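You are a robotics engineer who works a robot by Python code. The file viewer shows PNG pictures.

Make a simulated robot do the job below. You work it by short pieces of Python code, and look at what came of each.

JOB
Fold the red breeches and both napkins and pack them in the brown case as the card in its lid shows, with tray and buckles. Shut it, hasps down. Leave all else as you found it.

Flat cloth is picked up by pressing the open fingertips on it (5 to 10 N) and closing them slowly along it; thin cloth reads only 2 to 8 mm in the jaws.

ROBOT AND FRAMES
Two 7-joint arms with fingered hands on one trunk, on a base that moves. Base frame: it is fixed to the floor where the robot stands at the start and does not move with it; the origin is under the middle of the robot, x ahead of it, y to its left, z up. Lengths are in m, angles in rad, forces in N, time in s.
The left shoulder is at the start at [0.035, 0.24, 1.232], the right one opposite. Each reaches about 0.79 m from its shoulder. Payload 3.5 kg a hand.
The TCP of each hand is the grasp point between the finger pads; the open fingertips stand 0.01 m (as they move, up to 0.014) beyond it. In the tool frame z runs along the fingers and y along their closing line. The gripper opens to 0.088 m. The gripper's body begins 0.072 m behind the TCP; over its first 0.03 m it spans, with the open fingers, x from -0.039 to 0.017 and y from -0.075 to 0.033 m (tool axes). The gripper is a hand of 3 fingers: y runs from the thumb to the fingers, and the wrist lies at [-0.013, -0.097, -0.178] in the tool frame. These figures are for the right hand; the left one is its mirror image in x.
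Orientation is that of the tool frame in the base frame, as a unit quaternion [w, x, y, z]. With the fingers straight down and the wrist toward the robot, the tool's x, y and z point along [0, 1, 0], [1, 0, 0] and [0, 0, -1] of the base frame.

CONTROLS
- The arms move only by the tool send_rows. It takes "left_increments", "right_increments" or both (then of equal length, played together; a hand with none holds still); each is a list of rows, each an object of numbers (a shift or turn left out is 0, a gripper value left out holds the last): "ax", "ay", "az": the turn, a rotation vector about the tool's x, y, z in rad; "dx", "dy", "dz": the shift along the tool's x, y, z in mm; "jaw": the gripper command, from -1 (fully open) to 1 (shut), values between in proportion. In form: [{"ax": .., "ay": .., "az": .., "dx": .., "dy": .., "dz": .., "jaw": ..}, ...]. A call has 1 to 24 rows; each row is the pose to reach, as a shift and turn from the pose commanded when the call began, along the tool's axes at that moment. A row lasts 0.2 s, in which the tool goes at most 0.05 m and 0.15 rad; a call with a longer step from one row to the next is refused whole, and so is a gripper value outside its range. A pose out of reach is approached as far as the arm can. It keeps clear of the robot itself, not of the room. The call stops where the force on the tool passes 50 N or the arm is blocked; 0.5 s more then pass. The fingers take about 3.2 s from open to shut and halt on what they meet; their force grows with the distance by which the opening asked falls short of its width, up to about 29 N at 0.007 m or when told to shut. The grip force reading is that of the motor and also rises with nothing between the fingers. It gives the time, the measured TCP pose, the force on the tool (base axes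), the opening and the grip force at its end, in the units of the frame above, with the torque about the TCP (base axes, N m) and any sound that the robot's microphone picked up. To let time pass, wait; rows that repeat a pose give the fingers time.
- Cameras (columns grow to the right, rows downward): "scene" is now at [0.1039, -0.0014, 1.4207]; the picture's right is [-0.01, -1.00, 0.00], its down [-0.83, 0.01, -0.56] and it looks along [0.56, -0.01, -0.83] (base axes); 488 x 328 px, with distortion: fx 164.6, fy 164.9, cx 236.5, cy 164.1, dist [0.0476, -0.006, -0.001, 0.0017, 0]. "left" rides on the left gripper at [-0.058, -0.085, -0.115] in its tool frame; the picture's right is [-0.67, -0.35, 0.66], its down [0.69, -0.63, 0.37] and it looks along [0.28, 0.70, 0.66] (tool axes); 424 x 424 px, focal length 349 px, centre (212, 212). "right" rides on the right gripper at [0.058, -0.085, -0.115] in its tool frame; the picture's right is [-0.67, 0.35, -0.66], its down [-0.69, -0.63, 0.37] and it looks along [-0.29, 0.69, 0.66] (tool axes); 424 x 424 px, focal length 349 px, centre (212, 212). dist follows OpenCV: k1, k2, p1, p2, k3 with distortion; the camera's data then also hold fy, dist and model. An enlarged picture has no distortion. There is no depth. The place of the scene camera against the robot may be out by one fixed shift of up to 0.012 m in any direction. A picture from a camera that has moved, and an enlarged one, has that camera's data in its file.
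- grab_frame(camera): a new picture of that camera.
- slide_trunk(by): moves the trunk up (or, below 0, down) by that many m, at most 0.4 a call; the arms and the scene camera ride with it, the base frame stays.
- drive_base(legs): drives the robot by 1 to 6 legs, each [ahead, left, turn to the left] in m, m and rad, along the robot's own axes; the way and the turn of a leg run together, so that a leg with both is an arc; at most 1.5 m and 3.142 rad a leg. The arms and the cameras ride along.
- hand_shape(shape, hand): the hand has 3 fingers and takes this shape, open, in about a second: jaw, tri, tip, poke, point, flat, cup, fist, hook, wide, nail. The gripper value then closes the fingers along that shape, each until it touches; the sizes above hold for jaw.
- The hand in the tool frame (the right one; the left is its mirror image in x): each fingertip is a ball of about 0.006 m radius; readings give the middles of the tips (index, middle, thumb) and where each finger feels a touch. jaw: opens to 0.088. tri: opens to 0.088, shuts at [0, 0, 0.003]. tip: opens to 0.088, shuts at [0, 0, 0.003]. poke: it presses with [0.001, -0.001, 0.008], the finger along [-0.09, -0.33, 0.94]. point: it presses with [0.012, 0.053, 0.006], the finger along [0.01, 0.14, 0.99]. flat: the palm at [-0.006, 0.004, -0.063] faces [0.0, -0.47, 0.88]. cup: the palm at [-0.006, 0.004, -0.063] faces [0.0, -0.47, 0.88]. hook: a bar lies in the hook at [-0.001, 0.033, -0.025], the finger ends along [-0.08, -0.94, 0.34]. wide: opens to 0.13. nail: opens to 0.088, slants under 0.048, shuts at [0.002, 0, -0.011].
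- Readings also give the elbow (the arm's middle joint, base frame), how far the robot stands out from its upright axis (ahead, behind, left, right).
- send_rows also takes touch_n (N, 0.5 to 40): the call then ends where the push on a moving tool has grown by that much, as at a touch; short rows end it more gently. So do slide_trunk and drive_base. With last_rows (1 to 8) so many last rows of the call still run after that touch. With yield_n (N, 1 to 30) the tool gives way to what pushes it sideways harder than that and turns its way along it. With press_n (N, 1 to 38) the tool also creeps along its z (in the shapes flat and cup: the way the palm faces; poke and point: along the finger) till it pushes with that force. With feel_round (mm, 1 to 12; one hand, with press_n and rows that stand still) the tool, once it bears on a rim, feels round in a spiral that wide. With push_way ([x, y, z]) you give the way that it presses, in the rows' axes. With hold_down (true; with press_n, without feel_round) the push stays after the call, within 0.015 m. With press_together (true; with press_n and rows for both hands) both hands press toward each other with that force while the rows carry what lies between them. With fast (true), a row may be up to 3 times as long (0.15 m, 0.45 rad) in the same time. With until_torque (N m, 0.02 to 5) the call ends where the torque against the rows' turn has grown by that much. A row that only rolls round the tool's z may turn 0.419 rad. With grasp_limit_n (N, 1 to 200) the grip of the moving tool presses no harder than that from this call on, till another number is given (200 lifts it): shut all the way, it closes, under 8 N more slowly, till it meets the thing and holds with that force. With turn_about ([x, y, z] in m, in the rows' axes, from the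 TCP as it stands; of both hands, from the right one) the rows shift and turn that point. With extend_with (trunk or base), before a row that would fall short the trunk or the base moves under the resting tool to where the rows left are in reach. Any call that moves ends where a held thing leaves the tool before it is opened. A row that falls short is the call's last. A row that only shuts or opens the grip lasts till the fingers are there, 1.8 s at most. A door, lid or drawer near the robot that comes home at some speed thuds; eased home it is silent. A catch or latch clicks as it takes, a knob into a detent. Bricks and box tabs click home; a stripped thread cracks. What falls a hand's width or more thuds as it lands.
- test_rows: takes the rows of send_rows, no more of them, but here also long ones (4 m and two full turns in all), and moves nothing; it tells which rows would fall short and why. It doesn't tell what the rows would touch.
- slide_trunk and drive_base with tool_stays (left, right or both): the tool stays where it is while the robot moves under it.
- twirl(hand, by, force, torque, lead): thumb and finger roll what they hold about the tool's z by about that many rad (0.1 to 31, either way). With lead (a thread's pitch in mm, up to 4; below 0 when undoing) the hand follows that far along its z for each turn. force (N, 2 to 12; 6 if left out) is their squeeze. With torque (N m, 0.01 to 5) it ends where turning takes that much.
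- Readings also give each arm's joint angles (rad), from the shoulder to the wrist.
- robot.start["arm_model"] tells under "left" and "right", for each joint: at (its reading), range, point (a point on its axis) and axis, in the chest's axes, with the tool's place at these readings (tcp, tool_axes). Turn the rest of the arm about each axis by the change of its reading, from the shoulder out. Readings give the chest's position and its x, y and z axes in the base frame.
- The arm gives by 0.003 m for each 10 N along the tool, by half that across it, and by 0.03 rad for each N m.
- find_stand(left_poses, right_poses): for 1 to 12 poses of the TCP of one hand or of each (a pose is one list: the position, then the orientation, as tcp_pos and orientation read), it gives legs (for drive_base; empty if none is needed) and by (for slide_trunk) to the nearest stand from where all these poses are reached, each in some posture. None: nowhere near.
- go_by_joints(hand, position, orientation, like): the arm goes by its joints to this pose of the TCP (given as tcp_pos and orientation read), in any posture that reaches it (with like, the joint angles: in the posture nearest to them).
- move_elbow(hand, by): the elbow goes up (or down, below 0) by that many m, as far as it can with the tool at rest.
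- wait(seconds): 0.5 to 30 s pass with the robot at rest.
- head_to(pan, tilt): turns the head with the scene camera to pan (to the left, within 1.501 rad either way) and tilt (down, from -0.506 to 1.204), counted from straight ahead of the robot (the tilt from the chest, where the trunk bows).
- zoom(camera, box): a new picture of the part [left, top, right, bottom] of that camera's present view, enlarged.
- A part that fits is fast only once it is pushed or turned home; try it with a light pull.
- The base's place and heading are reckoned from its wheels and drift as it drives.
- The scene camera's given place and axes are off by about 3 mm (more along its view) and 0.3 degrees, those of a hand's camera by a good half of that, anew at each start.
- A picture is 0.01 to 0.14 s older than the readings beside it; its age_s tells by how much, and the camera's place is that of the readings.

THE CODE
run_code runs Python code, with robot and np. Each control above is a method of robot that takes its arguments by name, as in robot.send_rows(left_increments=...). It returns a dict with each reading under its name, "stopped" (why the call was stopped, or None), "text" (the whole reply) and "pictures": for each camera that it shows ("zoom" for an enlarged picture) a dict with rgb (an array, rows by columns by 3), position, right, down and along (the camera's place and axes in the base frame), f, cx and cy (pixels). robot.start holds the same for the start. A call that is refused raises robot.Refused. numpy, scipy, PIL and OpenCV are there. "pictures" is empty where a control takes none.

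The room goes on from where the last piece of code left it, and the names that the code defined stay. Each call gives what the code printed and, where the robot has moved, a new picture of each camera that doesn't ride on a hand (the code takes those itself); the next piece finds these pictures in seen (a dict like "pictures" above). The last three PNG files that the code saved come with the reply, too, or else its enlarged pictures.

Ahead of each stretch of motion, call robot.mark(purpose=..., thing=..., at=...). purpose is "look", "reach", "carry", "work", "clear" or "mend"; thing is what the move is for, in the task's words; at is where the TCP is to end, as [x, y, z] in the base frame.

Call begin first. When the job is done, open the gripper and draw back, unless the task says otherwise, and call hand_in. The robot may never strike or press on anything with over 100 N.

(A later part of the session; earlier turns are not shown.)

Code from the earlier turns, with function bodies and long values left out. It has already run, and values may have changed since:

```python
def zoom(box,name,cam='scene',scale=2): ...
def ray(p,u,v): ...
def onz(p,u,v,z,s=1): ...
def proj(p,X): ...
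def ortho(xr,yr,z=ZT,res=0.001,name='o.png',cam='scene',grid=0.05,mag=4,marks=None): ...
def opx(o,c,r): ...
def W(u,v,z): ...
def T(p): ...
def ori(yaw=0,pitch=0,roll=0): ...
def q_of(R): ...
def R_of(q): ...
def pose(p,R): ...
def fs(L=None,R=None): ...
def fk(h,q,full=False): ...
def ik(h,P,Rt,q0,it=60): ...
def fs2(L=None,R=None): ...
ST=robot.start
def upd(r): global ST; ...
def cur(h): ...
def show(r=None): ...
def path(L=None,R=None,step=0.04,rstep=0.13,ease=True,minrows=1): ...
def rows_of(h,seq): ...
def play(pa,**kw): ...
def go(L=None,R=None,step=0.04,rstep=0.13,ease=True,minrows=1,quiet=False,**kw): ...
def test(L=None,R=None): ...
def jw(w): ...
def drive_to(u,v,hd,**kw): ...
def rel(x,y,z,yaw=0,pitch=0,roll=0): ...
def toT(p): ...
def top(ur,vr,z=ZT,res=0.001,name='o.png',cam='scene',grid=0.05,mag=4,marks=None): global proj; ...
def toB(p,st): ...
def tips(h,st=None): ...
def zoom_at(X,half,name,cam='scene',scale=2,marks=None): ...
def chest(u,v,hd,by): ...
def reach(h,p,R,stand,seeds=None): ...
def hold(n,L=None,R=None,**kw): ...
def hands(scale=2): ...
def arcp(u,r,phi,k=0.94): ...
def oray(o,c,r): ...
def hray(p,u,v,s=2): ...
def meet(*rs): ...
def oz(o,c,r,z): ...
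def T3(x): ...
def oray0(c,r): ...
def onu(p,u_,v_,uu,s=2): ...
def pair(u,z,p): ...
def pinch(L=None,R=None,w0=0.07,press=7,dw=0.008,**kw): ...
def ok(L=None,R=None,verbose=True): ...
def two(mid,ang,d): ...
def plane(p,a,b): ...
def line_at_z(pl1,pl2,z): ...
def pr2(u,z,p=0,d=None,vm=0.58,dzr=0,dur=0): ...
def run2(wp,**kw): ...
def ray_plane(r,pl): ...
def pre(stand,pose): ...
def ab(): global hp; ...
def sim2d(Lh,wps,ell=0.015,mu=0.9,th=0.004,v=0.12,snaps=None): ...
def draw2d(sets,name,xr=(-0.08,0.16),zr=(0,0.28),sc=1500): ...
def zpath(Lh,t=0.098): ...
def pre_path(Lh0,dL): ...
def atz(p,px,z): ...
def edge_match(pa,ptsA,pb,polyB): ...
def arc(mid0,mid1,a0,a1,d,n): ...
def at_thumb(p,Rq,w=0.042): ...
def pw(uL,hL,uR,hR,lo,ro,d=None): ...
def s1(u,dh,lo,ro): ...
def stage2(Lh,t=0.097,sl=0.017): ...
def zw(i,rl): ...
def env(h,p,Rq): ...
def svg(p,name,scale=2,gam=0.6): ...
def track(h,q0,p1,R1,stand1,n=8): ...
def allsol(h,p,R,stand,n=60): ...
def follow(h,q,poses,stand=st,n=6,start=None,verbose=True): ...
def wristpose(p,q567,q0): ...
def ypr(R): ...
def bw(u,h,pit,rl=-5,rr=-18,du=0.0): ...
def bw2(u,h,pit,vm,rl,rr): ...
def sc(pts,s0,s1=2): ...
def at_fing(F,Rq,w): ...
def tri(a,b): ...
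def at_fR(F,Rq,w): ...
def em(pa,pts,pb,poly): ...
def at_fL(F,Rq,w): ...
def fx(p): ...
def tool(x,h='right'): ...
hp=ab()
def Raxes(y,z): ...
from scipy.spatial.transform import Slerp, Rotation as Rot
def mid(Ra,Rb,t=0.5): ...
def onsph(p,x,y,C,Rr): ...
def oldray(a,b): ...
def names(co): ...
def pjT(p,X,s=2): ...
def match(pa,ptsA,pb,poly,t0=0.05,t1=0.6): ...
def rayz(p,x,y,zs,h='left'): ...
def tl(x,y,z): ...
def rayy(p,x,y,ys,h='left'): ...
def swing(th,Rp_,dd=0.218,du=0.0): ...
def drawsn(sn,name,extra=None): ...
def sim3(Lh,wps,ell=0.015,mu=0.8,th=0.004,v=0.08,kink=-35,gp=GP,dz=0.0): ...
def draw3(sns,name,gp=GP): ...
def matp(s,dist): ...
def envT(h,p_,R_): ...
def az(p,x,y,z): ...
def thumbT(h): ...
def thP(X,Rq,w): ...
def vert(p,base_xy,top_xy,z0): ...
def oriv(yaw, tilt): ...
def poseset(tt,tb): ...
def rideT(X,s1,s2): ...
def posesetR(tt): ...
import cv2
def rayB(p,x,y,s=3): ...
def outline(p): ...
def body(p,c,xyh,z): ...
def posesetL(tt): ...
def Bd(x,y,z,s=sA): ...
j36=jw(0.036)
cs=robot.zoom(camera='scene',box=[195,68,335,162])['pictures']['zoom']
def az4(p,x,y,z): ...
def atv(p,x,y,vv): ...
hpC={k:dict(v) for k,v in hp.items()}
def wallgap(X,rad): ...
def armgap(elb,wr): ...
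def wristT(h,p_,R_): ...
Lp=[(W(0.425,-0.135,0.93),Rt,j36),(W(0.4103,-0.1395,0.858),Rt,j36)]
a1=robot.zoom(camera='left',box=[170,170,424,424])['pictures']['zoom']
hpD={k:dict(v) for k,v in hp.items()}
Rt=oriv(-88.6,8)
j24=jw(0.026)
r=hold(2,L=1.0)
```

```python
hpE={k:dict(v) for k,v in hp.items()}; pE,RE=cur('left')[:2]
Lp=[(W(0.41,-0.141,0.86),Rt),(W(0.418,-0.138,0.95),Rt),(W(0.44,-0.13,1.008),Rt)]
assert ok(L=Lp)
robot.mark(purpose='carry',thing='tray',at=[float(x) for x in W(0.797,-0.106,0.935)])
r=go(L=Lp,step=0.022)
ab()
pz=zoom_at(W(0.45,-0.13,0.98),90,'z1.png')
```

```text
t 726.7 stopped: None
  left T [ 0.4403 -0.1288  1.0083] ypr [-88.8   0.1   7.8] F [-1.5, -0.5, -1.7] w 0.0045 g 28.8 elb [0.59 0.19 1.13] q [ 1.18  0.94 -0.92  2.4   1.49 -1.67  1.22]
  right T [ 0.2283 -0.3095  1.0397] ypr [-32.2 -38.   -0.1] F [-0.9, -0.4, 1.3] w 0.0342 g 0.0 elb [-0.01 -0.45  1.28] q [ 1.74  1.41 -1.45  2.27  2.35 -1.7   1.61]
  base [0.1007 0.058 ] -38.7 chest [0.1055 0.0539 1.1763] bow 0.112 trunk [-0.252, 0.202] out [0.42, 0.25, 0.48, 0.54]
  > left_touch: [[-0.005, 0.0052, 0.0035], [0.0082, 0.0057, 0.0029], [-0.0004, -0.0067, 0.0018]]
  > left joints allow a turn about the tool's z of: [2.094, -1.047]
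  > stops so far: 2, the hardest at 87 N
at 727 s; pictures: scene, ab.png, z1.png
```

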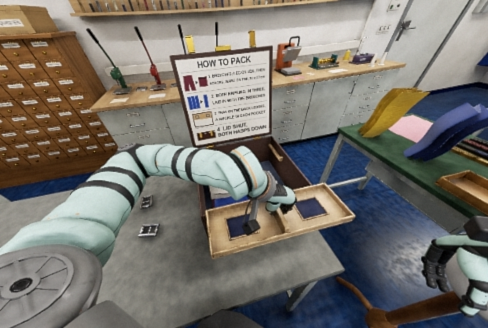

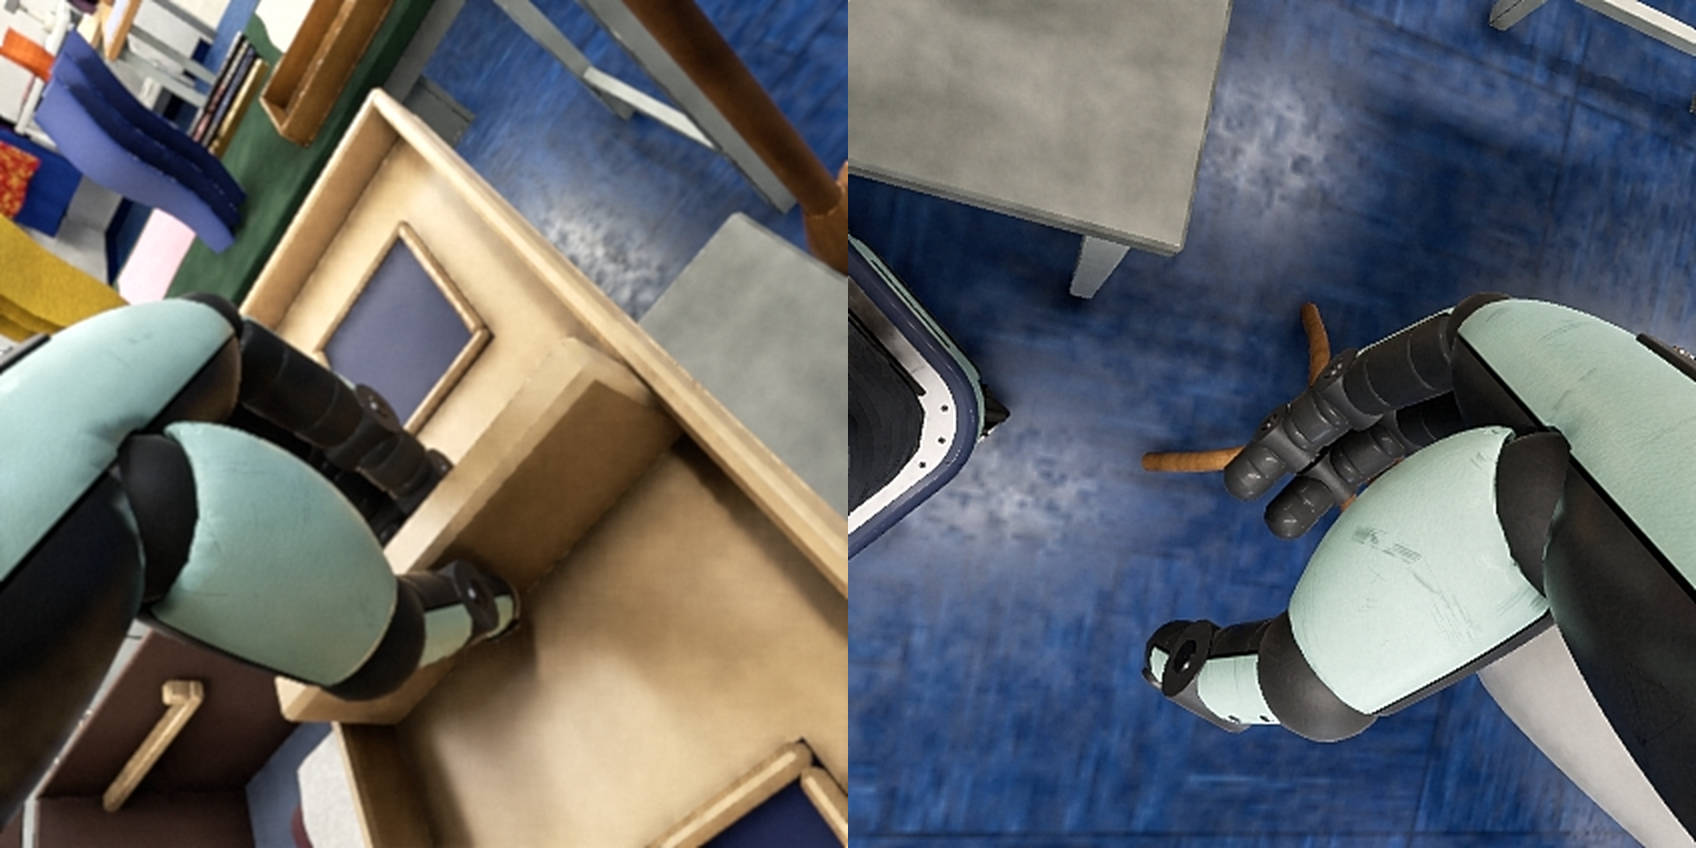

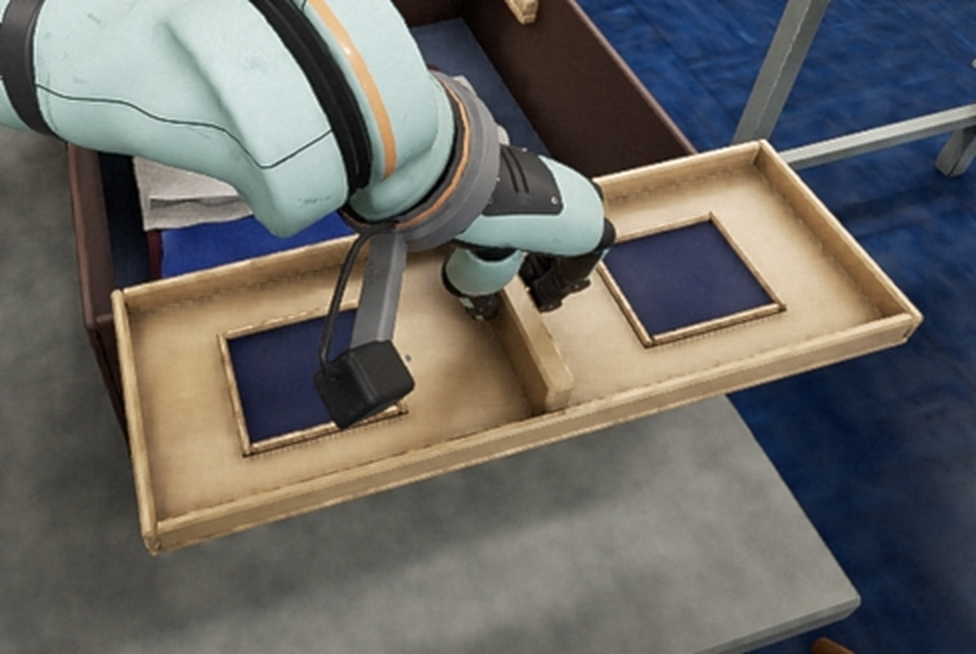

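```python
from scipy.optimize import least_squares
hpF={k:dict(v) for k,v in hp.items()}; pF,RF=cur('left')[:2]
def track_pts(imA,imB,pts,win=9):
    gA=cv2.cvtColor(imA,cv2.COLOR_RGB2GRAY); gB=cv2.cvtColor(imB,cv2.COLOR_RGB2GRAY)
    hpf=lambda g:np.clip(128+3*(cv2.GaussianBlur(g.astype(np.float32),(0,0),0.8)-cv2.GaussianBlur(g.astype(np.float32),(0,0),5)),0,255).astype(np.uint8)
    p0_=(np.array(pts,np.float32)/2-0.25).reshape(-1,1,2)
    p1_,st_,er=cv2.calcOpticalFlowPyrLK(hpf(gA),hpf(gB),p0_,None,winSize=(2*win+1,2*win+1),maxLevel=1)
    return (p1_[:,0]+0.25)*2,st_[:,0],er[:,0]
FE=[((366,90),0.819),((397,222),0.807),((484,330),0.807),((572,342),0.836),((680,434),0.803),((805,740),0.807),((284,712),0.834),((388,130),0.803)]
XE=np.array([az4(hpE['left'],*xy,z) for xy,z in FE])
pp,st_,er=track_pts(hpE['left']['rgb'],hpF['left']['rgb'],[f[0] for f in FE],7)
print(np.round(pp-np.array([f[0] for f in FE]),1),st_,np.round(er,1))
cE=T(pE)
def pjx(p,X,s=2):
    d=W(*X)-np.array(p['position']); z=d@np.array(p['along'])
    return np.array([s*(p['cx']+p['f']*(d@np.array(p['right']))/z), s*(p['cy']+p['f']*(d@np.array(p['down']))/z)])
off0=pjx(hpE['left'],XE[0])-np.array(FE[0][0]); print(off0)
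def fitpose(p,pp,c0):
    f=lambda x:np.concatenate([pjx(p,c0+x[:3]+Rot.from_rotvec(x[3:]).apply(X-cE))-off0-q for X,q in zip(XE,pp)])
    s=least_squares(f,np.zeros(6),loss='soft_l1'); return s.x,np.round(np.abs(s.fun).reshape(-1,2).max(1),1)
x,res=fitpose(hpF['left'],pp,T(pF)); print('shift',x[:3],'rot deg (u,v,z)',np.degrees(x[3:]),res)
pf=fx(pz)
cs_=[(111,292),(763,140),(922,319),(147,545)]
mod=np.array([(0.0575,0.178,0),(0.0575,-0.178,0),(-0.0575,-0.178,0),(-0.0575,0.178,0)])
s=least_squares(lambda x:np.concatenate([pjx(pf,x[:3]+Rot.from_rotvec(x[3:]).apply(m))-q for m,q in zip(mod,cs_)]),np.r_[T(pF),0,0,0]); print(s.x[:3]-T(pF),np.degrees(s.x[3:]),np.round(s.fun,1))
```

```text
[[11.3  3.4]
 [ 8.1  3.3]
 [ 4.9  1.2]
 [ 1.5  0.4]
 [ 2.   2.6]
 [-2.2  4.9]
 [ 3.  10.5]
 [11.2  5.2]] [1 1 1 1 1 1 1 1] [15.9 14.3 14.5  9.6  6.7 14.6 48.6  7.1]
[-0.4445 -0.5438]
shift [-0.0001 -0.     -0.0005] rot deg (u,v,z) [ 0.8818  0.6186 -0.368 ] [ 1.2  0.8  1.   1.3  0.6  0.6 12.   1. ]
[ 0.0041 -0.0051 -0.0043] [ 1.6486 -0.8994  2.1479] [-0.2  0.5 -1.5 -1.2  1.   1.3  0.4 -0.7]
at 727 s; pictures: none, as the robot has not moved
```

```python
def rotT(vec_deg): return Rot.from_rotvec(W(*np.radians(vec_deg)))
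print(W(0,0,0))
Rt2=rotT((-1.0,-0.3,0.3))*Rt
Lp=[(W(0.60,-0.115,1.012),Rt2),(W(0.75,-0.107,1.0),Rt2),(W(0.790,-0.106,0.986),Rt2)]
assert ok(L=Lp)
robot.mark(purpose='carry',thing='tray',at=[float(x) for x in W(0.797,-0.106,0.935)])
r=go(L=Lp,step=0.03)
ab()
pz=zoom_at(W(0.79,-0.106,0.96),52,'z1.png'); svg(pz,'z1.png',2,0.7)
a1=robot.zoom(camera='left',box=[90,0,290,200])['pictures']['zoom']; svg(a1,'z2.png',2,0.6)
```

```text
[0. 0. 0.]
t 730.1 stopped: None
  left T [ 0.7902 -0.1037  0.9865] ypr [-88.1   1.1   8.2] F [-1.7, -1.2, -1.3] w 0.0048 g 29.5 elb [0.59 0.22 1.12] q [ 1.08  0.97 -0.62  1.2   1.85 -1.35 -0.25]
  right T [ 0.2285 -0.309   1.0399] ypr [-32.2 -38.   -0.1] F [-0.9, -0.3, 1.4] w 0.0342 g 0.0 elb [-0.01 -0.45  1.28] q [ 1.74  1.41 -1.45  2.28  2.35 -1.7   1.61]
  base [0.1007 0.0581] -38.7 chest [0.1063 0.0541 1.1762] bow 0.113 trunk [-0.252, 0.202] out [0.67, 0.25, 0.5, 0.54]
  > left_touch: [[-0.0056, 0.004, 0.0028], [0.004, 0.0053, 0.0026], [0.0003, -0.0075, 0.0019]]
  > left joints allow a turn about the tool's z of: [0.698, -2.443]
  > stops so far: 2, the hardest at 87 N
at 730 s; pictures: scene, ab.png, z1.png, z2.png
```

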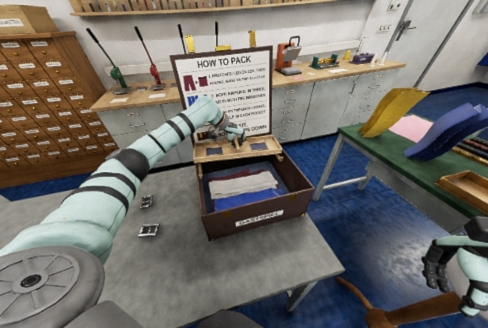

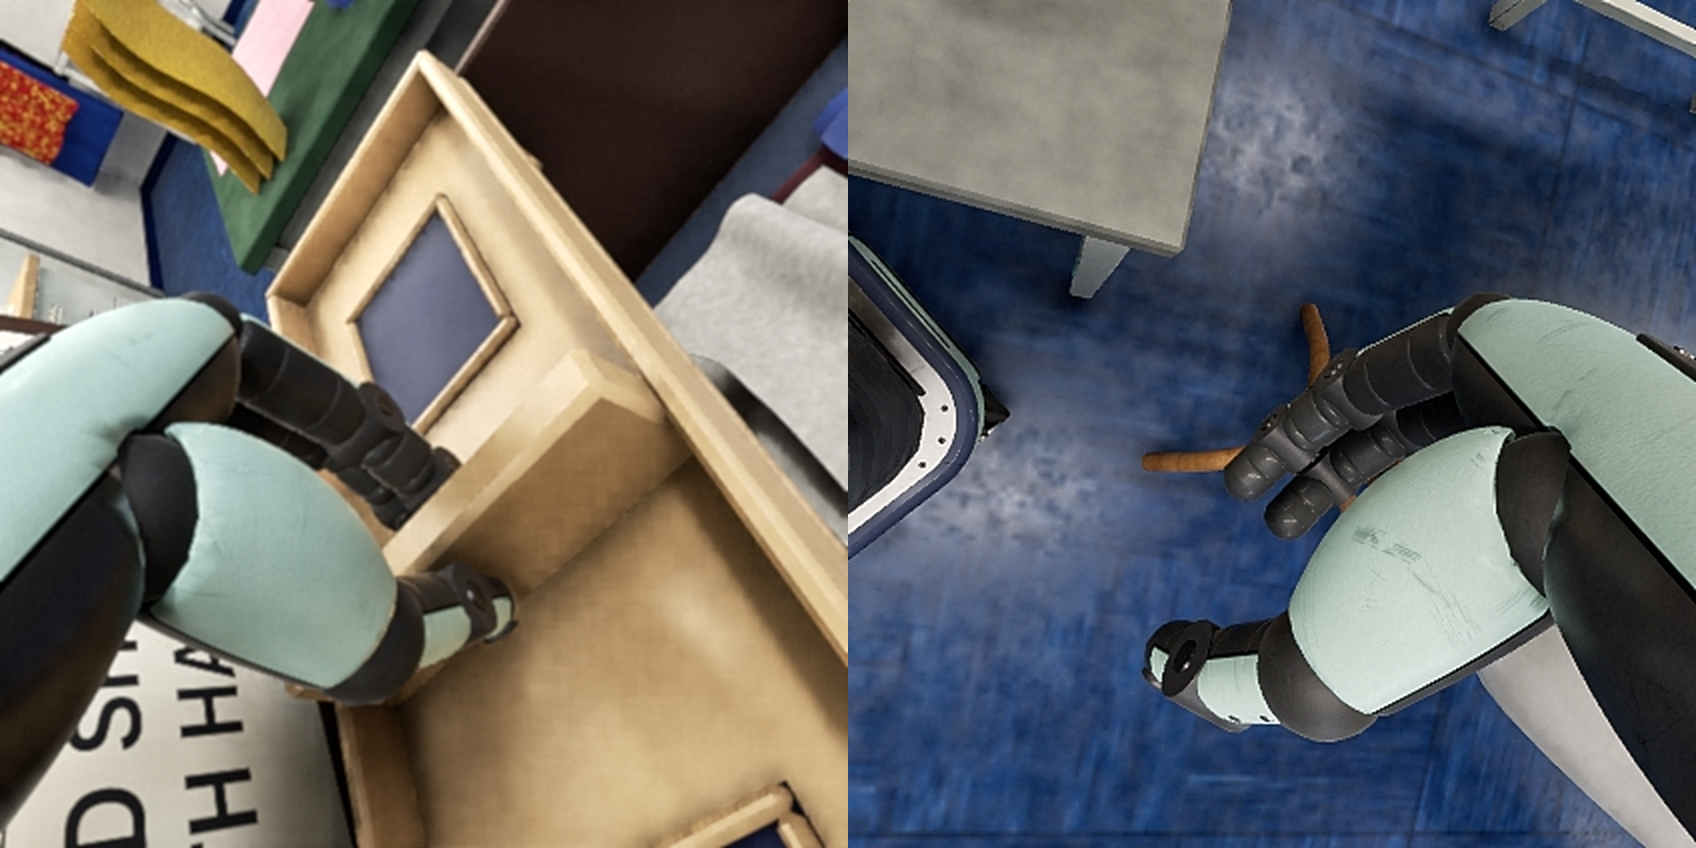

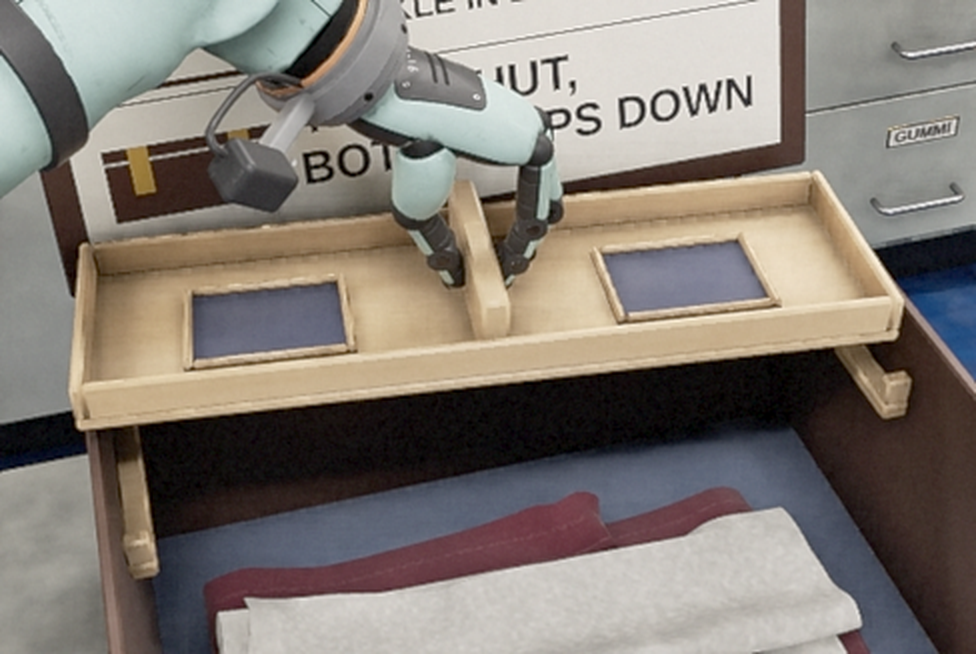

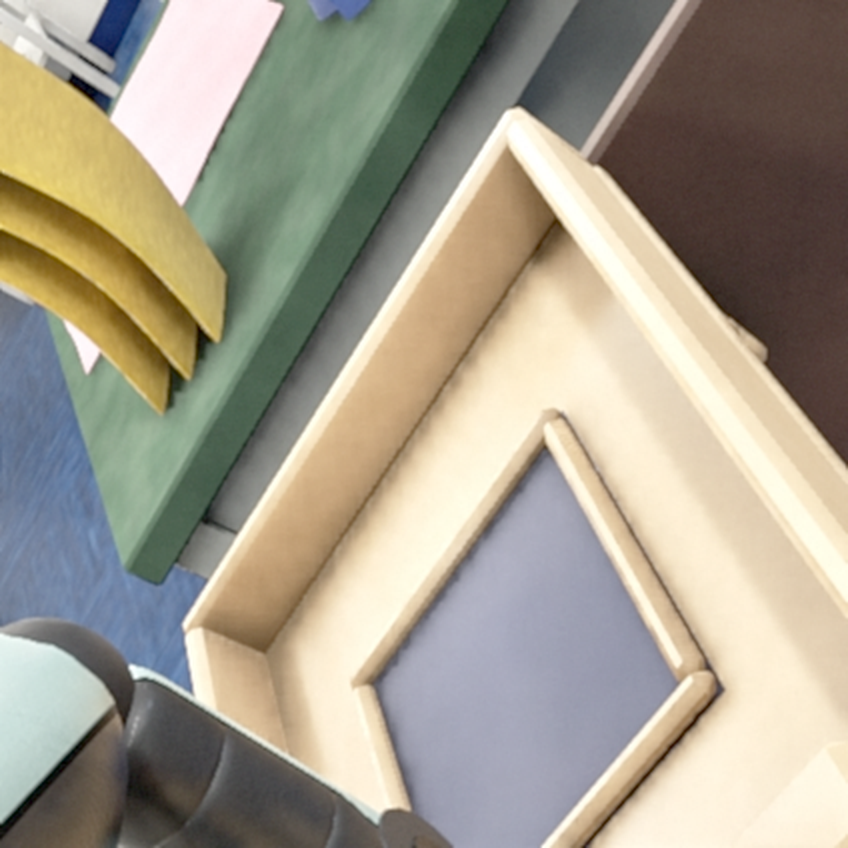

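```python
hpG={k:dict(v) for k,v in hp.items()}; pG,RG=cur('left')[:2]
print(ST['left_fingertips'],ST['left_torque'])
idx=[0,1,2,3,4,5,7]
ppG=np.array([(421,56),(440,198),(516,321),(577,354),(695,455),(783,787),(0,0),(441,106)],float)
def fitpose2(p,pp,c0,idx):
    f=lambda x:np.concatenate([pjx(p,c0+x[:3]+Rot.from_rotvec(x[3:]).apply(XE[i]-cE))-off0-pp[i] for i in idx])
    s=least_squares(f,np.zeros(6),loss='soft_l1'); return s.x,np.round(np.abs(s.fun).reshape(-1,2).max(1),1)
x,res=fitpose2(hpG['left'],ppG,T(pG),idx); print('shift',x[:3],'rot deg (u,v,z)',np.degrees(x[3:]),res)
pf=fx(pz)
cs_=[(79,244),(819,171),(904,298),(69,388)]
s=least_squares(lambda x:np.concatenate([pjx(pf,x[:3]+Rot.from_rotvec(x[3:]).apply(m))-q for m,q in zip(mod,cs_)]),np.r_[T(pG),0,0,0]); print(s.x[:3]-T(pG),np.degrees(s.x[3:]),np.round(s.fun,1))
cT=np.array([0.409,-0.1408,0.799])
for m in mod:
    Xb=cT+Rot.from_euler('z',1.3,degrees=True).apply(m)
    print('bottom corner',T(pG)+x[:3]+Rot.from_rotvec(x[3:]).apply(Xb-cE))
```

```text
[[-0.0066, 0.0071, 0.0035], [0.0034, 0.0076, 0.0031], [0.0007, -0.0113, 0.0015]] [-0.01, -0.09, 0.13]
shift [-0.0008  0.0002 -0.0003] rot deg (u,v,z) [ 1.8779  2.6386 -5.6481] [1.8 1.  2.5 0.8 4.6 0.6 7. ]
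[ 0.0074 -0.0026 -0.0039] [ 2.0558  2.3298 -3.7973] [ 1.1 -0.5 -1.1  0.1  0.8 -0.1 -0.8  0.4]
bottom corner [0.8587 0.0714 0.9667]
bottom corner [ 0.8315 -0.2833  0.9555]
bottom corner [ 0.7169 -0.2747  0.9609]
bottom corner [0.7442 0.0801 0.9721]
at 730 s; pictures: none, as the robot has not moved
```

```python
print('right rim inner',az4(a1,597,163,0.955),az4(a1,700,0,0.955),'wall foot',az4(hpG['left'],636,280,0.803),az4(hpG['left'],846,22,0.803))
print('back wall foot?',az4(hpG['left'],322,705,0.955),az4(hpG['left'],352,845,0.955))
fso=fx(cs)
oldf=dict(Lledge=((122,349),0.902),Rledge=((692,260),0.902),BRfloor=((590,256),0.803))
newf=dict(Lledge=(159,573),Rledge=(884,416),BRfloor=(793,427))
for k,(xy,z) in oldf.items(): print(k,az4(fso,*xy,z),az4(pf,*newf[k],z),az4(pf,*newf[k],z)-az4(fso,*xy,z))
# tray top corners in the scene view at the heights the hand camera gives
for m,q in zip(mod,cs_):
    Xt=T(pG)+x[:3]+Rot.from_rotvec(x[3:]).apply(cT+np.array([0,0,0.02])+Rot.from_euler('z',1.3,degrees=True).apply(m)-cE)
    print(Xt,az4(pf,*q,Xt[2]),az4(pf,*q,Xt[2])-Xt)
```

```text
right rim inner [ 0.7184 -0.2902  0.955 ] [ 0.6874 -0.2916  0.955 ] wall foot [ 0.7434 -0.2935  0.803 ] [ 0.5986 -0.3018  0.803 ]
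back wall foot? [ 0.8894 -0.1284  0.955 ] [ 0.8904 -0.086   0.955 ]
Lledge [0.728  0.0563 0.902 ] [0.7284 0.0563 0.902 ] [0.0004 0.     0.    ]
Rledge [ 0.7358 -0.2853  0.902 ] [ 0.7394 -0.2853  0.902 ] [ 0.0036 -0.      0.    ]
BRfloor [ 0.865  -0.2916  0.803 ] [ 0.8489 -0.2923  0.803 ] [-0.0161 -0.0007  0.    ]
[0.8596 0.0707 0.9867] [0.8665 0.0681 0.9867] [ 0.0069 -0.0027  0.    ]
[ 0.8323 -0.284   0.9755] [ 0.8413 -0.2871  0.9755] [ 0.0089 -0.003   0.    ]
[ 0.7178 -0.2754  0.9809] [ 0.7263 -0.2782  0.9809] [ 0.0085 -0.0028  0.    ]
[0.745  0.0794 0.9921] [0.7515 0.0747 0.9921] [ 0.0064 -0.0047  0.    ]
at 730 s; pictures: none, as the robot has not moved
```

```python
Rtray=Rot.from_rotvec(x[3:])*Rot.from_euler('z',1.3,degrees=True)   # tray's orientation, table frame
Rcorr=Rot.from_euler('z',1.2,degrees=True)*Rtray.inv()
print(np.degrees(Rcorr.as_rotvec()))
Rt3=Rot.from_rotvec(W(*Rcorr.as_rotvec()))*RG
print(np.round(ypr(Rt3),1))
Lp=[(W(0.7965,-0.1094,0.986),Rt3)]
assert ok(L=Lp)
robot.mark(purpose='carry',thing='tray',at=[float(x_) for x_ in W(0.797,-0.109,0.935)])
r=go(L=Lp,step=0.005,rstep=0.025)
ab()
pz=zoom_at(W(0.79,-0.106,0.96),52,'z1.png'); svg(pz,'z1.png',2,0.7)
pzl=zoom_at(W(0.78,0.06,0.96),20,'z2.png'); svg(pzl,'z2.png',2,0.6)
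```

```text
[-1.8802 -2.6369  5.5481]
[-82.2   3.2  10.7]
t 731.8 stopped: None
  left T [ 0.7964 -0.1094  0.9856] ypr [-81.9   3.2  10.8] F [-1.3, -0.6, -2.9] w 0.0038 g 28.9 elb [0.59 0.22 1.11] q [ 1.06  0.98 -0.63  1.26  1.7  -1.24 -0.14]
  right T [ 0.2286 -0.3091  1.0398] ypr [-32.2 -38.   -0.1] F [-0.9, -0.4, 1.3] w 0.0342 g 0.0 elb [-0.01 -0.45  1.28] q [ 1.74  1.41 -1.45  2.28  2.35 -1.7   1.61]
  base [0.1007 0.058 ] -38.7 chest [0.1063 0.054  1.1762] bow 0.113 trunk [-0.252, 0.202] out [0.69, 0.25, 0.51, 0.54]
  > left_touch: [[-0.0061, 0.0043, 0.0029], [0.0132, 0.0054, 0.0025], [-0.0003, -0.0072, 0.0016]]
  > left joints allow a turn about the tool's z of: [0.873, -2.793]
  > stops so far: 2, the hardest at 87 N
at 732 s; pictures: scene, ab.png, z1.png, z2.png
```

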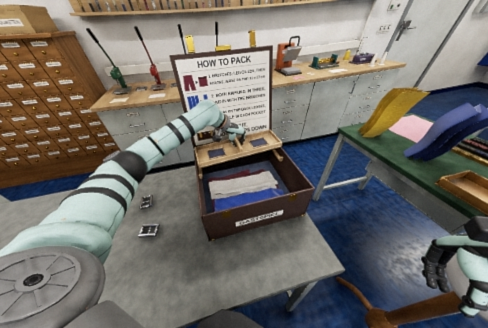

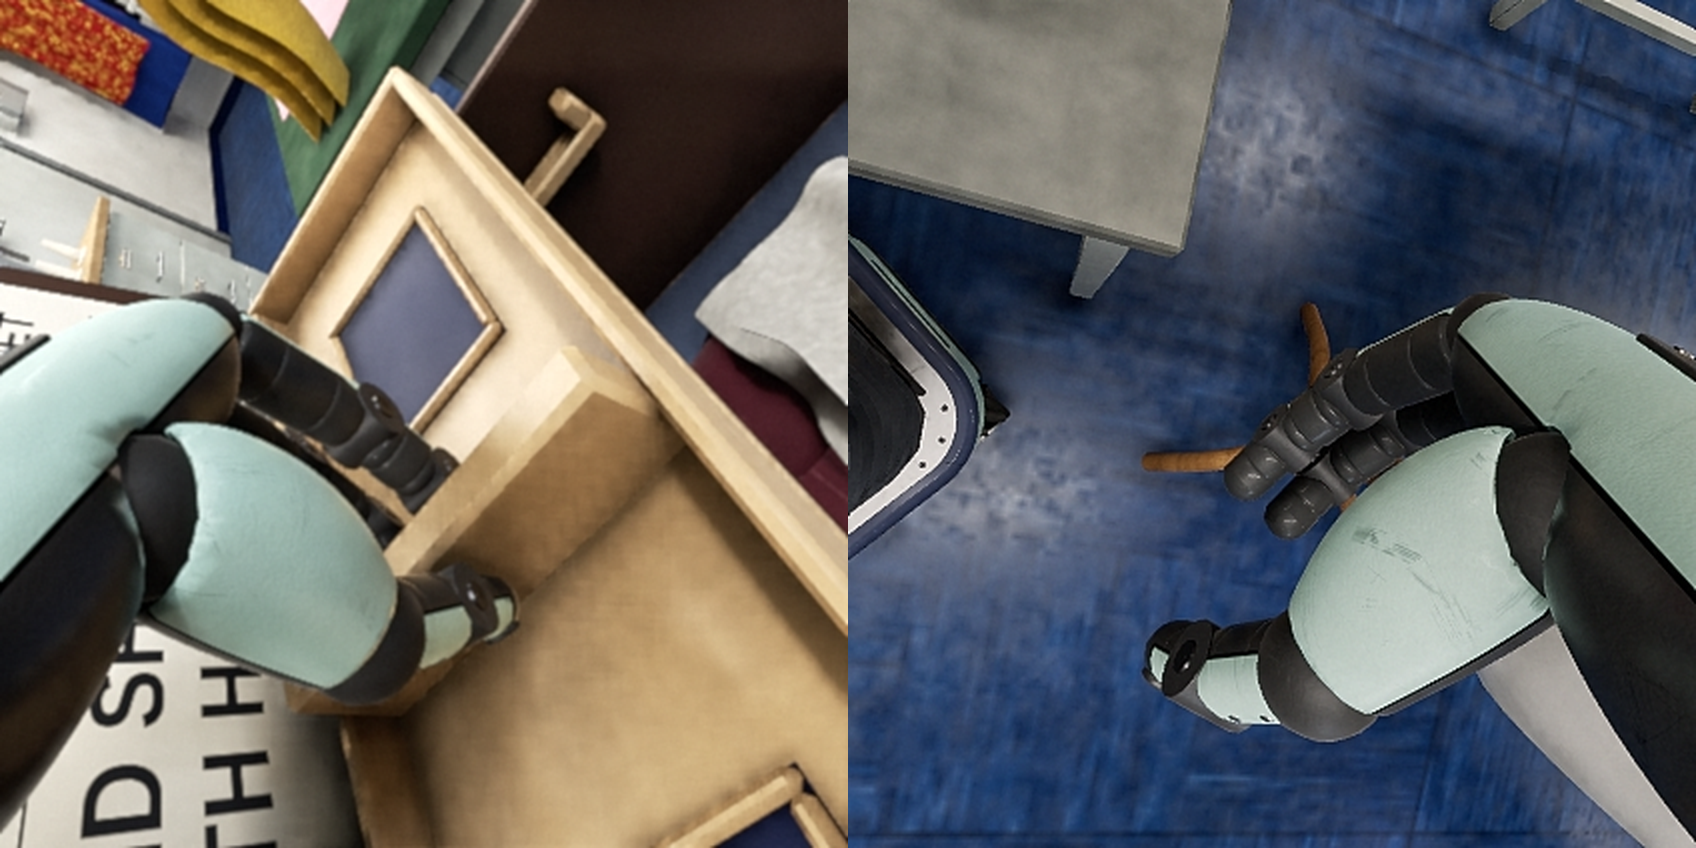

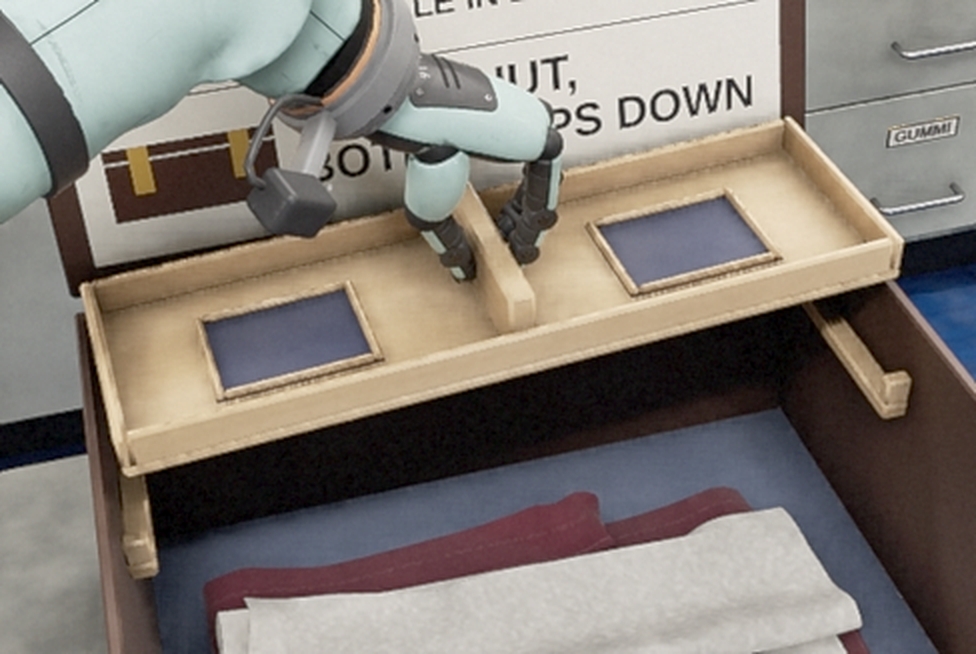

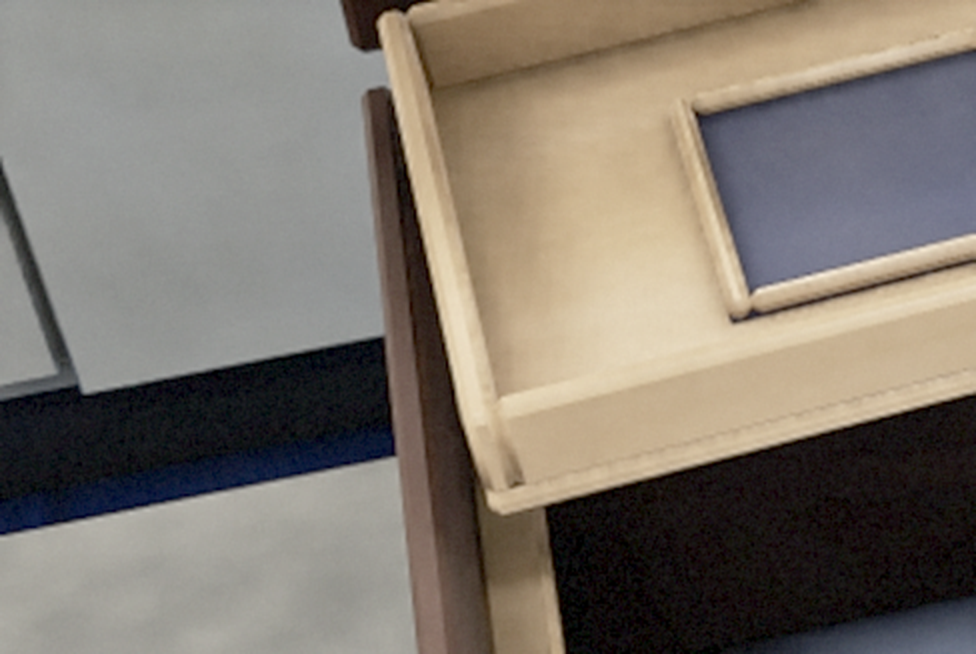

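```python
hpH={k:dict(v) for k,v in hp.items()}; pH,RH=cur('left')[:2]
print(ST['left_fingertips'],ST['left_torque'])
def traypose(hpX,pX,guess):
    # refine the hand-picked points by tracking from the reference picture
    p0_=(np.array([f[0] for f in FE],np.float32)/2-0.25).reshape(-1,1,2); p1_=(np.array(guess,np.float32)/2-0.25).reshape(-1,1,2)
    hpf=lambda im:(lambda g:np.clip(128+3*(cv2.GaussianBlur(g,(0,0),0.8)-cv2.GaussianBlur(g,(0,0),5)),0,255).astype(np.uint8))(cv2.cvtColor(im,cv2.COLOR_RGB2GRAY).astype(np.float32))
    q,_,er=cv2.calcOpticalFlowPyrLK(hpf(hpE['left']['rgb']),hpf(hpX['rgb']),p0_,p1_.copy(),winSize=(13,13),maxLevel=0,flags=cv2.OPTFLOW_USE_INITIAL_FLOW)
    q=(q[:,0]+0.25)*2; g=np.array(guess,float); q=np.where(np.linalg.norm(q-g,axis=1,keepdims=True)<6,q,g)
    x,res=fitpose2(hpX,q,T(pX),[0,1,2,3,4,5,7]); Rtray=Rot.from_rotvec(x[3:])*Rot.from_euler('z',1.3,degrees=True)
    cor=np.array([T(pX)+x[:3]+Rot.from_rotvec(x[3:]).apply(cT+Rot.from_euler('z',1.3,degrees=True).apply(m)-cE) for m in mod])
    print('tray rot (u,v,z)',np.degrees(Rtray.as_rotvec()),'res',res,'\nbottom corners',cor.round(4).tolist(),'centre',cor.mean(0),'rel TCP',cor.mean(0)-T(pX))
    return Rtray,cor,q
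Rtray,cor,qH=traypose(hpH['left'],pH,[(394,72),(418,211),(501,326),(570,351),(687,445),(793,767),(290,700),(416,120)])
pf=fx(pz); cs_=[(82,285),(791,116),(903,240),(112,437)]
s=least_squares(lambda x:np.concatenate([pjx(pf,x[:3]+Rot.from_rotvec(x[3:]).apply(m))-q for m,q in zip(mod,cs_)]),np.r_[T(pH),0,0,0]); print(s.x[:3]-T(pH),np.degrees(s.x[3:]),np.round(s.fun,1))
print('lug',az4(hpH['left'],583,130,0.912),az4(hpH['left'],597,120,0.912),'rim',az4(hpH['left'],458,113,0.955),az4(hpH['left'],535,0,0.955))
```

```text
[[-0.0066, 0.0071, 0.0035], [0.0129, 0.0083, 0.0026], [0.0004, -0.0113, 0.0018]] [-0.16, 0.14, 0.06]
tray rot (u,v,z) [-1.4308 -1.6369  4.2008] res [1.  0.3 0.8 0.2 2.4 0.6 5.3] 
bottom corners [[0.8402, 0.0728, 0.96], [0.8662, -0.2821, 0.9692], [0.7515, -0.2906, 0.966], [0.7256, 0.0644, 0.9568]] centre [ 0.7959 -0.1089  0.963 ] rel TCP [-0.0005  0.0005 -0.0226]
[ 0.0105 -0.0027 -0.0059] [-1.9602 -0.4034  3.8598] [ 0.5 -1.4 -0.1  1.2 -0.  -1.2 -0.3  1.3]
lug [ 0.7325 -0.2819  0.912 ] [ 0.7264 -0.2785  0.912 ] rim [ 0.7552 -0.2934  0.955 ] [ 0.7093 -0.2928  0.955 ]
at 732 s; pictures: none, as the robot has not moved
```

```python
def corrected(Rtray,Rh,yaw=1.8):
    Rc_=Rot.from_euler('z',yaw,degrees=True)*Rtray.inv(); return Rot.from_rotvec(W(*Rc_.as_rotvec()))*Rh
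Rt4=corrected(Rtray,RH); print(np.round(ypr(Rt4),1))
Lp=[(W(0.787,-0.1085,0.983),Rt4)]
robot.mark(purpose='carry',thing='tray',at=[float(x_) for x_ in W(0.797,-0.109,0.935)])
r=go(L=Lp,step=0.004,rstep=0.015)
ab()
pz=zoom_at(W(0.79,-0.106,0.96),52,'z1.png'); svg(pz,'z1.png',2,0.7)
pzl=zoom_at(W(0.78,0.06,0.96),20,'z2.png'); svg(pzl,'z2.png',2,0.6)
hpI={k:dict(v) for k,v in hp.items()}; pI,RI=cur('left')[:2]
g_,_,_=track_pts(hpH['left']['rgb'],hpI['left']['rgb'],qH,9)
Rtray,cor,qI=traypose(hpI['left'],pI,g_); print(ST['left_fingertips'])
```

```text
[-84.5   1.6   9.3]
t 733.6 stopped: None
  left T [ 0.7872 -0.1089  0.9833] ypr [-84.8   1.7   9.4] F [-0.5, -0.2, -2.7] w 0.0038 g 28.4 elb [0.59 0.22 1.11] q [ 1.06  0.98 -0.63  1.26  1.76 -1.29 -0.17]
  right T [ 0.2287 -0.309   1.0398] ypr [-32.2 -38.   -0.1] F [-1.0, -0.3, 1.3] w 0.0342 g 0.0 elb [-0.01 -0.45  1.28] q [ 1.74  1.41 -1.45  2.28  2.35 -1.7   1.61]
  base [0.1007 0.058 ] -38.7 chest [0.1064 0.0541 1.1762] bow 0.113 trunk [-0.252, 0.202] out [0.68, 0.25, 0.51, 0.54]
  > left_touch: [[-0.0066, 0.0034, 0.0032], [0.0108, 0.0046, 0.0018], [0.0001, -0.0079, 0.002]]
  > left joints allow a turn about the tool's z of: [0.873, -2.793]
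  > stops so far: 2, the hardest at 87 N
tray rot (u,v,z) [1.3611 0.2396 0.8424] res [ 3.4 38.5 14.1  0.3  7.8  0.2 73.7] 
bottom corners [[0.8403, 0.0694, 0.9644], [0.8455, -0.2865, 0.956], [0.7305, -0.2882, 0.9564], [0.7253, 0.0677, 0.9649]] centre [ 0.7854 -0.1094  0.9604] rel TCP [-0.0018 -0.0005 -0.0229]
[[-0.0066, 0.0071, 0.0035], [0.0107, 0.008, 0.0027], [0.0004, -0.0113, 0.0018]]
at 734 s; pictures: scene, ab.png, z1.png, z2.png
```

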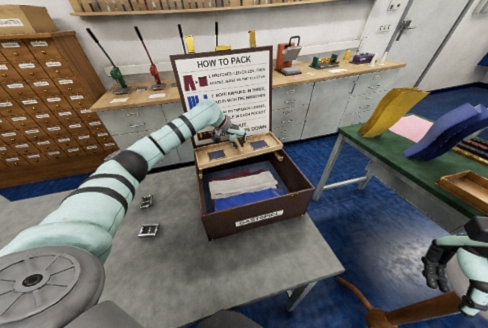

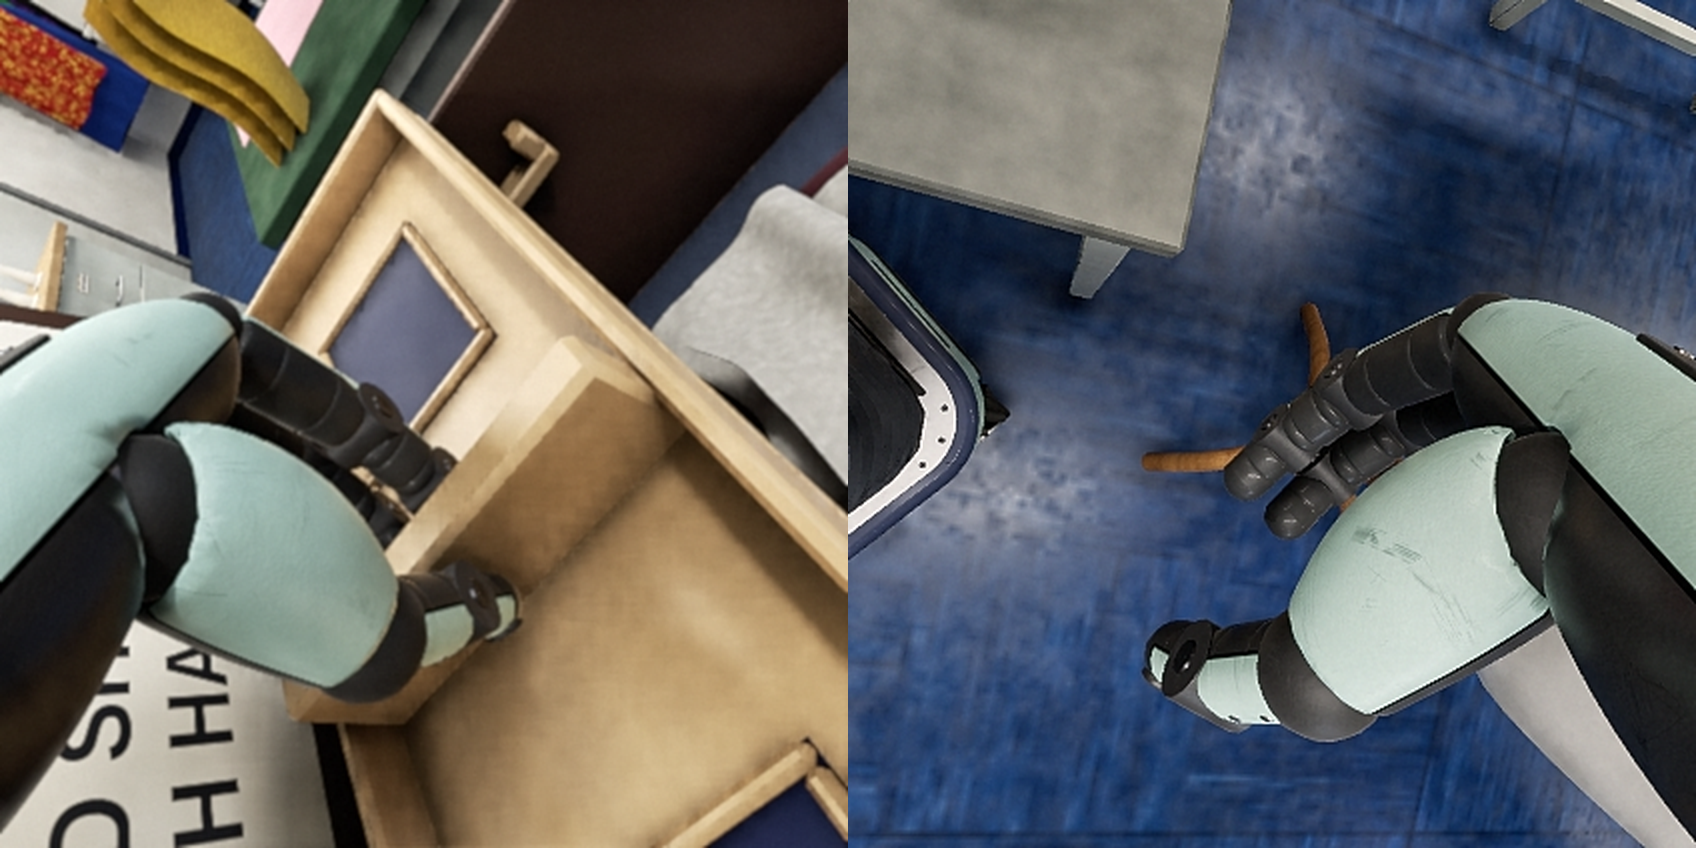

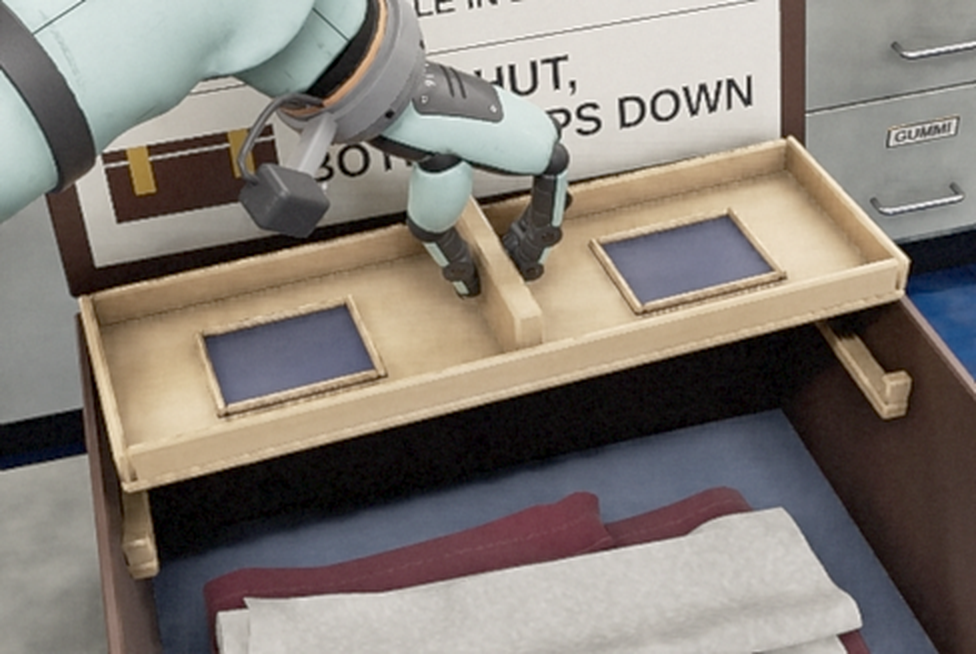

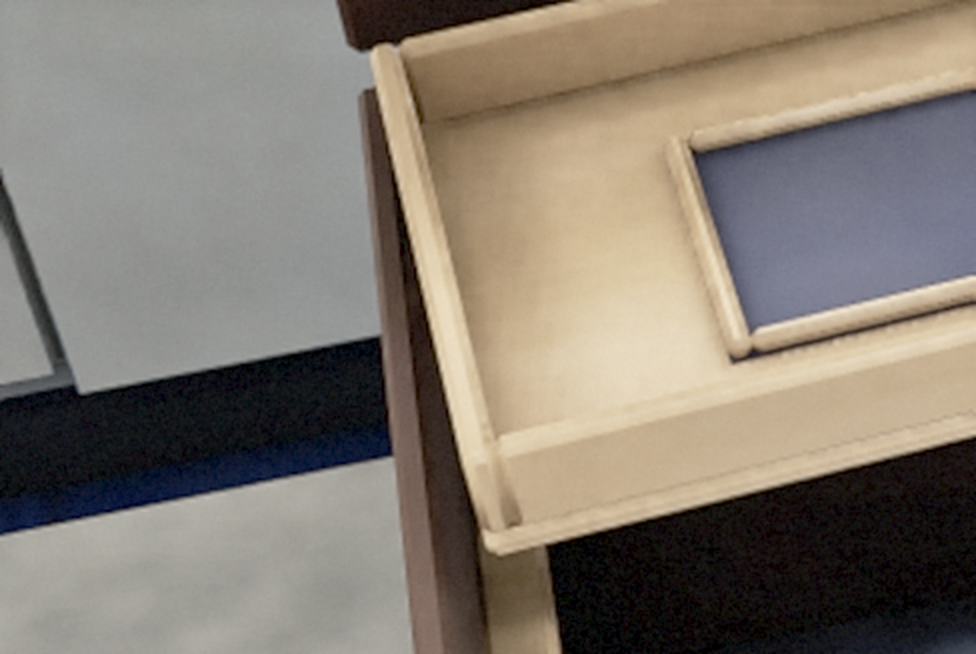

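```python
for k in range(3):
    r=robot.wait(seconds=0.7); upd(r)
    pl_=robot.grab_frame(camera='left')['pictures']['left']
    Rtray,cor,qI=traypose(pl_,cur('left')[0],[(381,94),(406,227),(495,335),(572,341),(682,432),(808,742),(290,712),(399,135)]); print(ST['left_fingertips'],np.round(qI[:3]).tolist())
ab()
pz=zoom_at(W(0.79,-0.106,0.96),52,'z1.png'); svg(pz,'z1.png',2,0.7)
pf=fx(pz)
```

```text
tray rot (u,v,z) [-0.3942 -1.2908  4.9085] res [0.6 0.1 0.7 1.1 2.1 0.4 1.2] 
bottom corners [[0.8279, 0.0741, 0.9608], [0.8583, -0.2806, 0.9635], [0.7437, -0.2904, 0.961], [0.7133, 0.0642, 0.9582]] centre [ 0.7858 -0.1082  0.9609] rel TCP [-0.0008  0.0008 -0.0231]
[[-0.0066, 0.0071, 0.0035], [0.0123, 0.0076, 0.0015], [0.0004, -0.0113, 0.0018]] [[379.0, 97.0], [408.0, 227.0], [491.0, 332.0]]
tray rot (u,v,z) [-0.4647 -0.2749  4.8846] res [3.9 1.4 4.3 0.1 2.5 0.2 0.6] 
bottom corners [[0.8274, 0.0741, 0.9594], [0.8577, -0.2806, 0.9624], [0.7432, -0.2904, 0.9619], [0.7129, 0.0643, 0.9589]] centre [ 0.7853 -0.1082  0.9606] rel TCP [-0.0013  0.0008 -0.0233]
[[-0.0053, 0.0071, 0.0029], [0.0119, 0.0078, 0.0025], [0.0008, -0.0113, 0.002]] [[381.0, 94.0], [406.0, 227.0], [496.0, 332.0]]
tray rot (u,v,z) [-0.468  -0.272   4.8832] res [3.9 1.4 4.4 0.1 2.5 0.2 0.6] 
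bottom corners [[0.8274, 0.074, 0.9594], [0.8577, -0.2807, 0.9624], [0.7431, -0.2904, 0.9619], [0.7129, 0.0643, 0.9589]] centre [ 0.7853 -0.1082  0.9606] rel TCP [-0.0012  0.0008 -0.0234]
[[-0.0053, 0.0071, 0.0029], [0.0119, 0.0078, 0.0025], [0.0008, -0.0113, 0.002]] [[381.0, 94.0], [406.0, 227.0], [496.0, 332.0]]
at 736 s; pictures: scene, ab.png, z1.png
```

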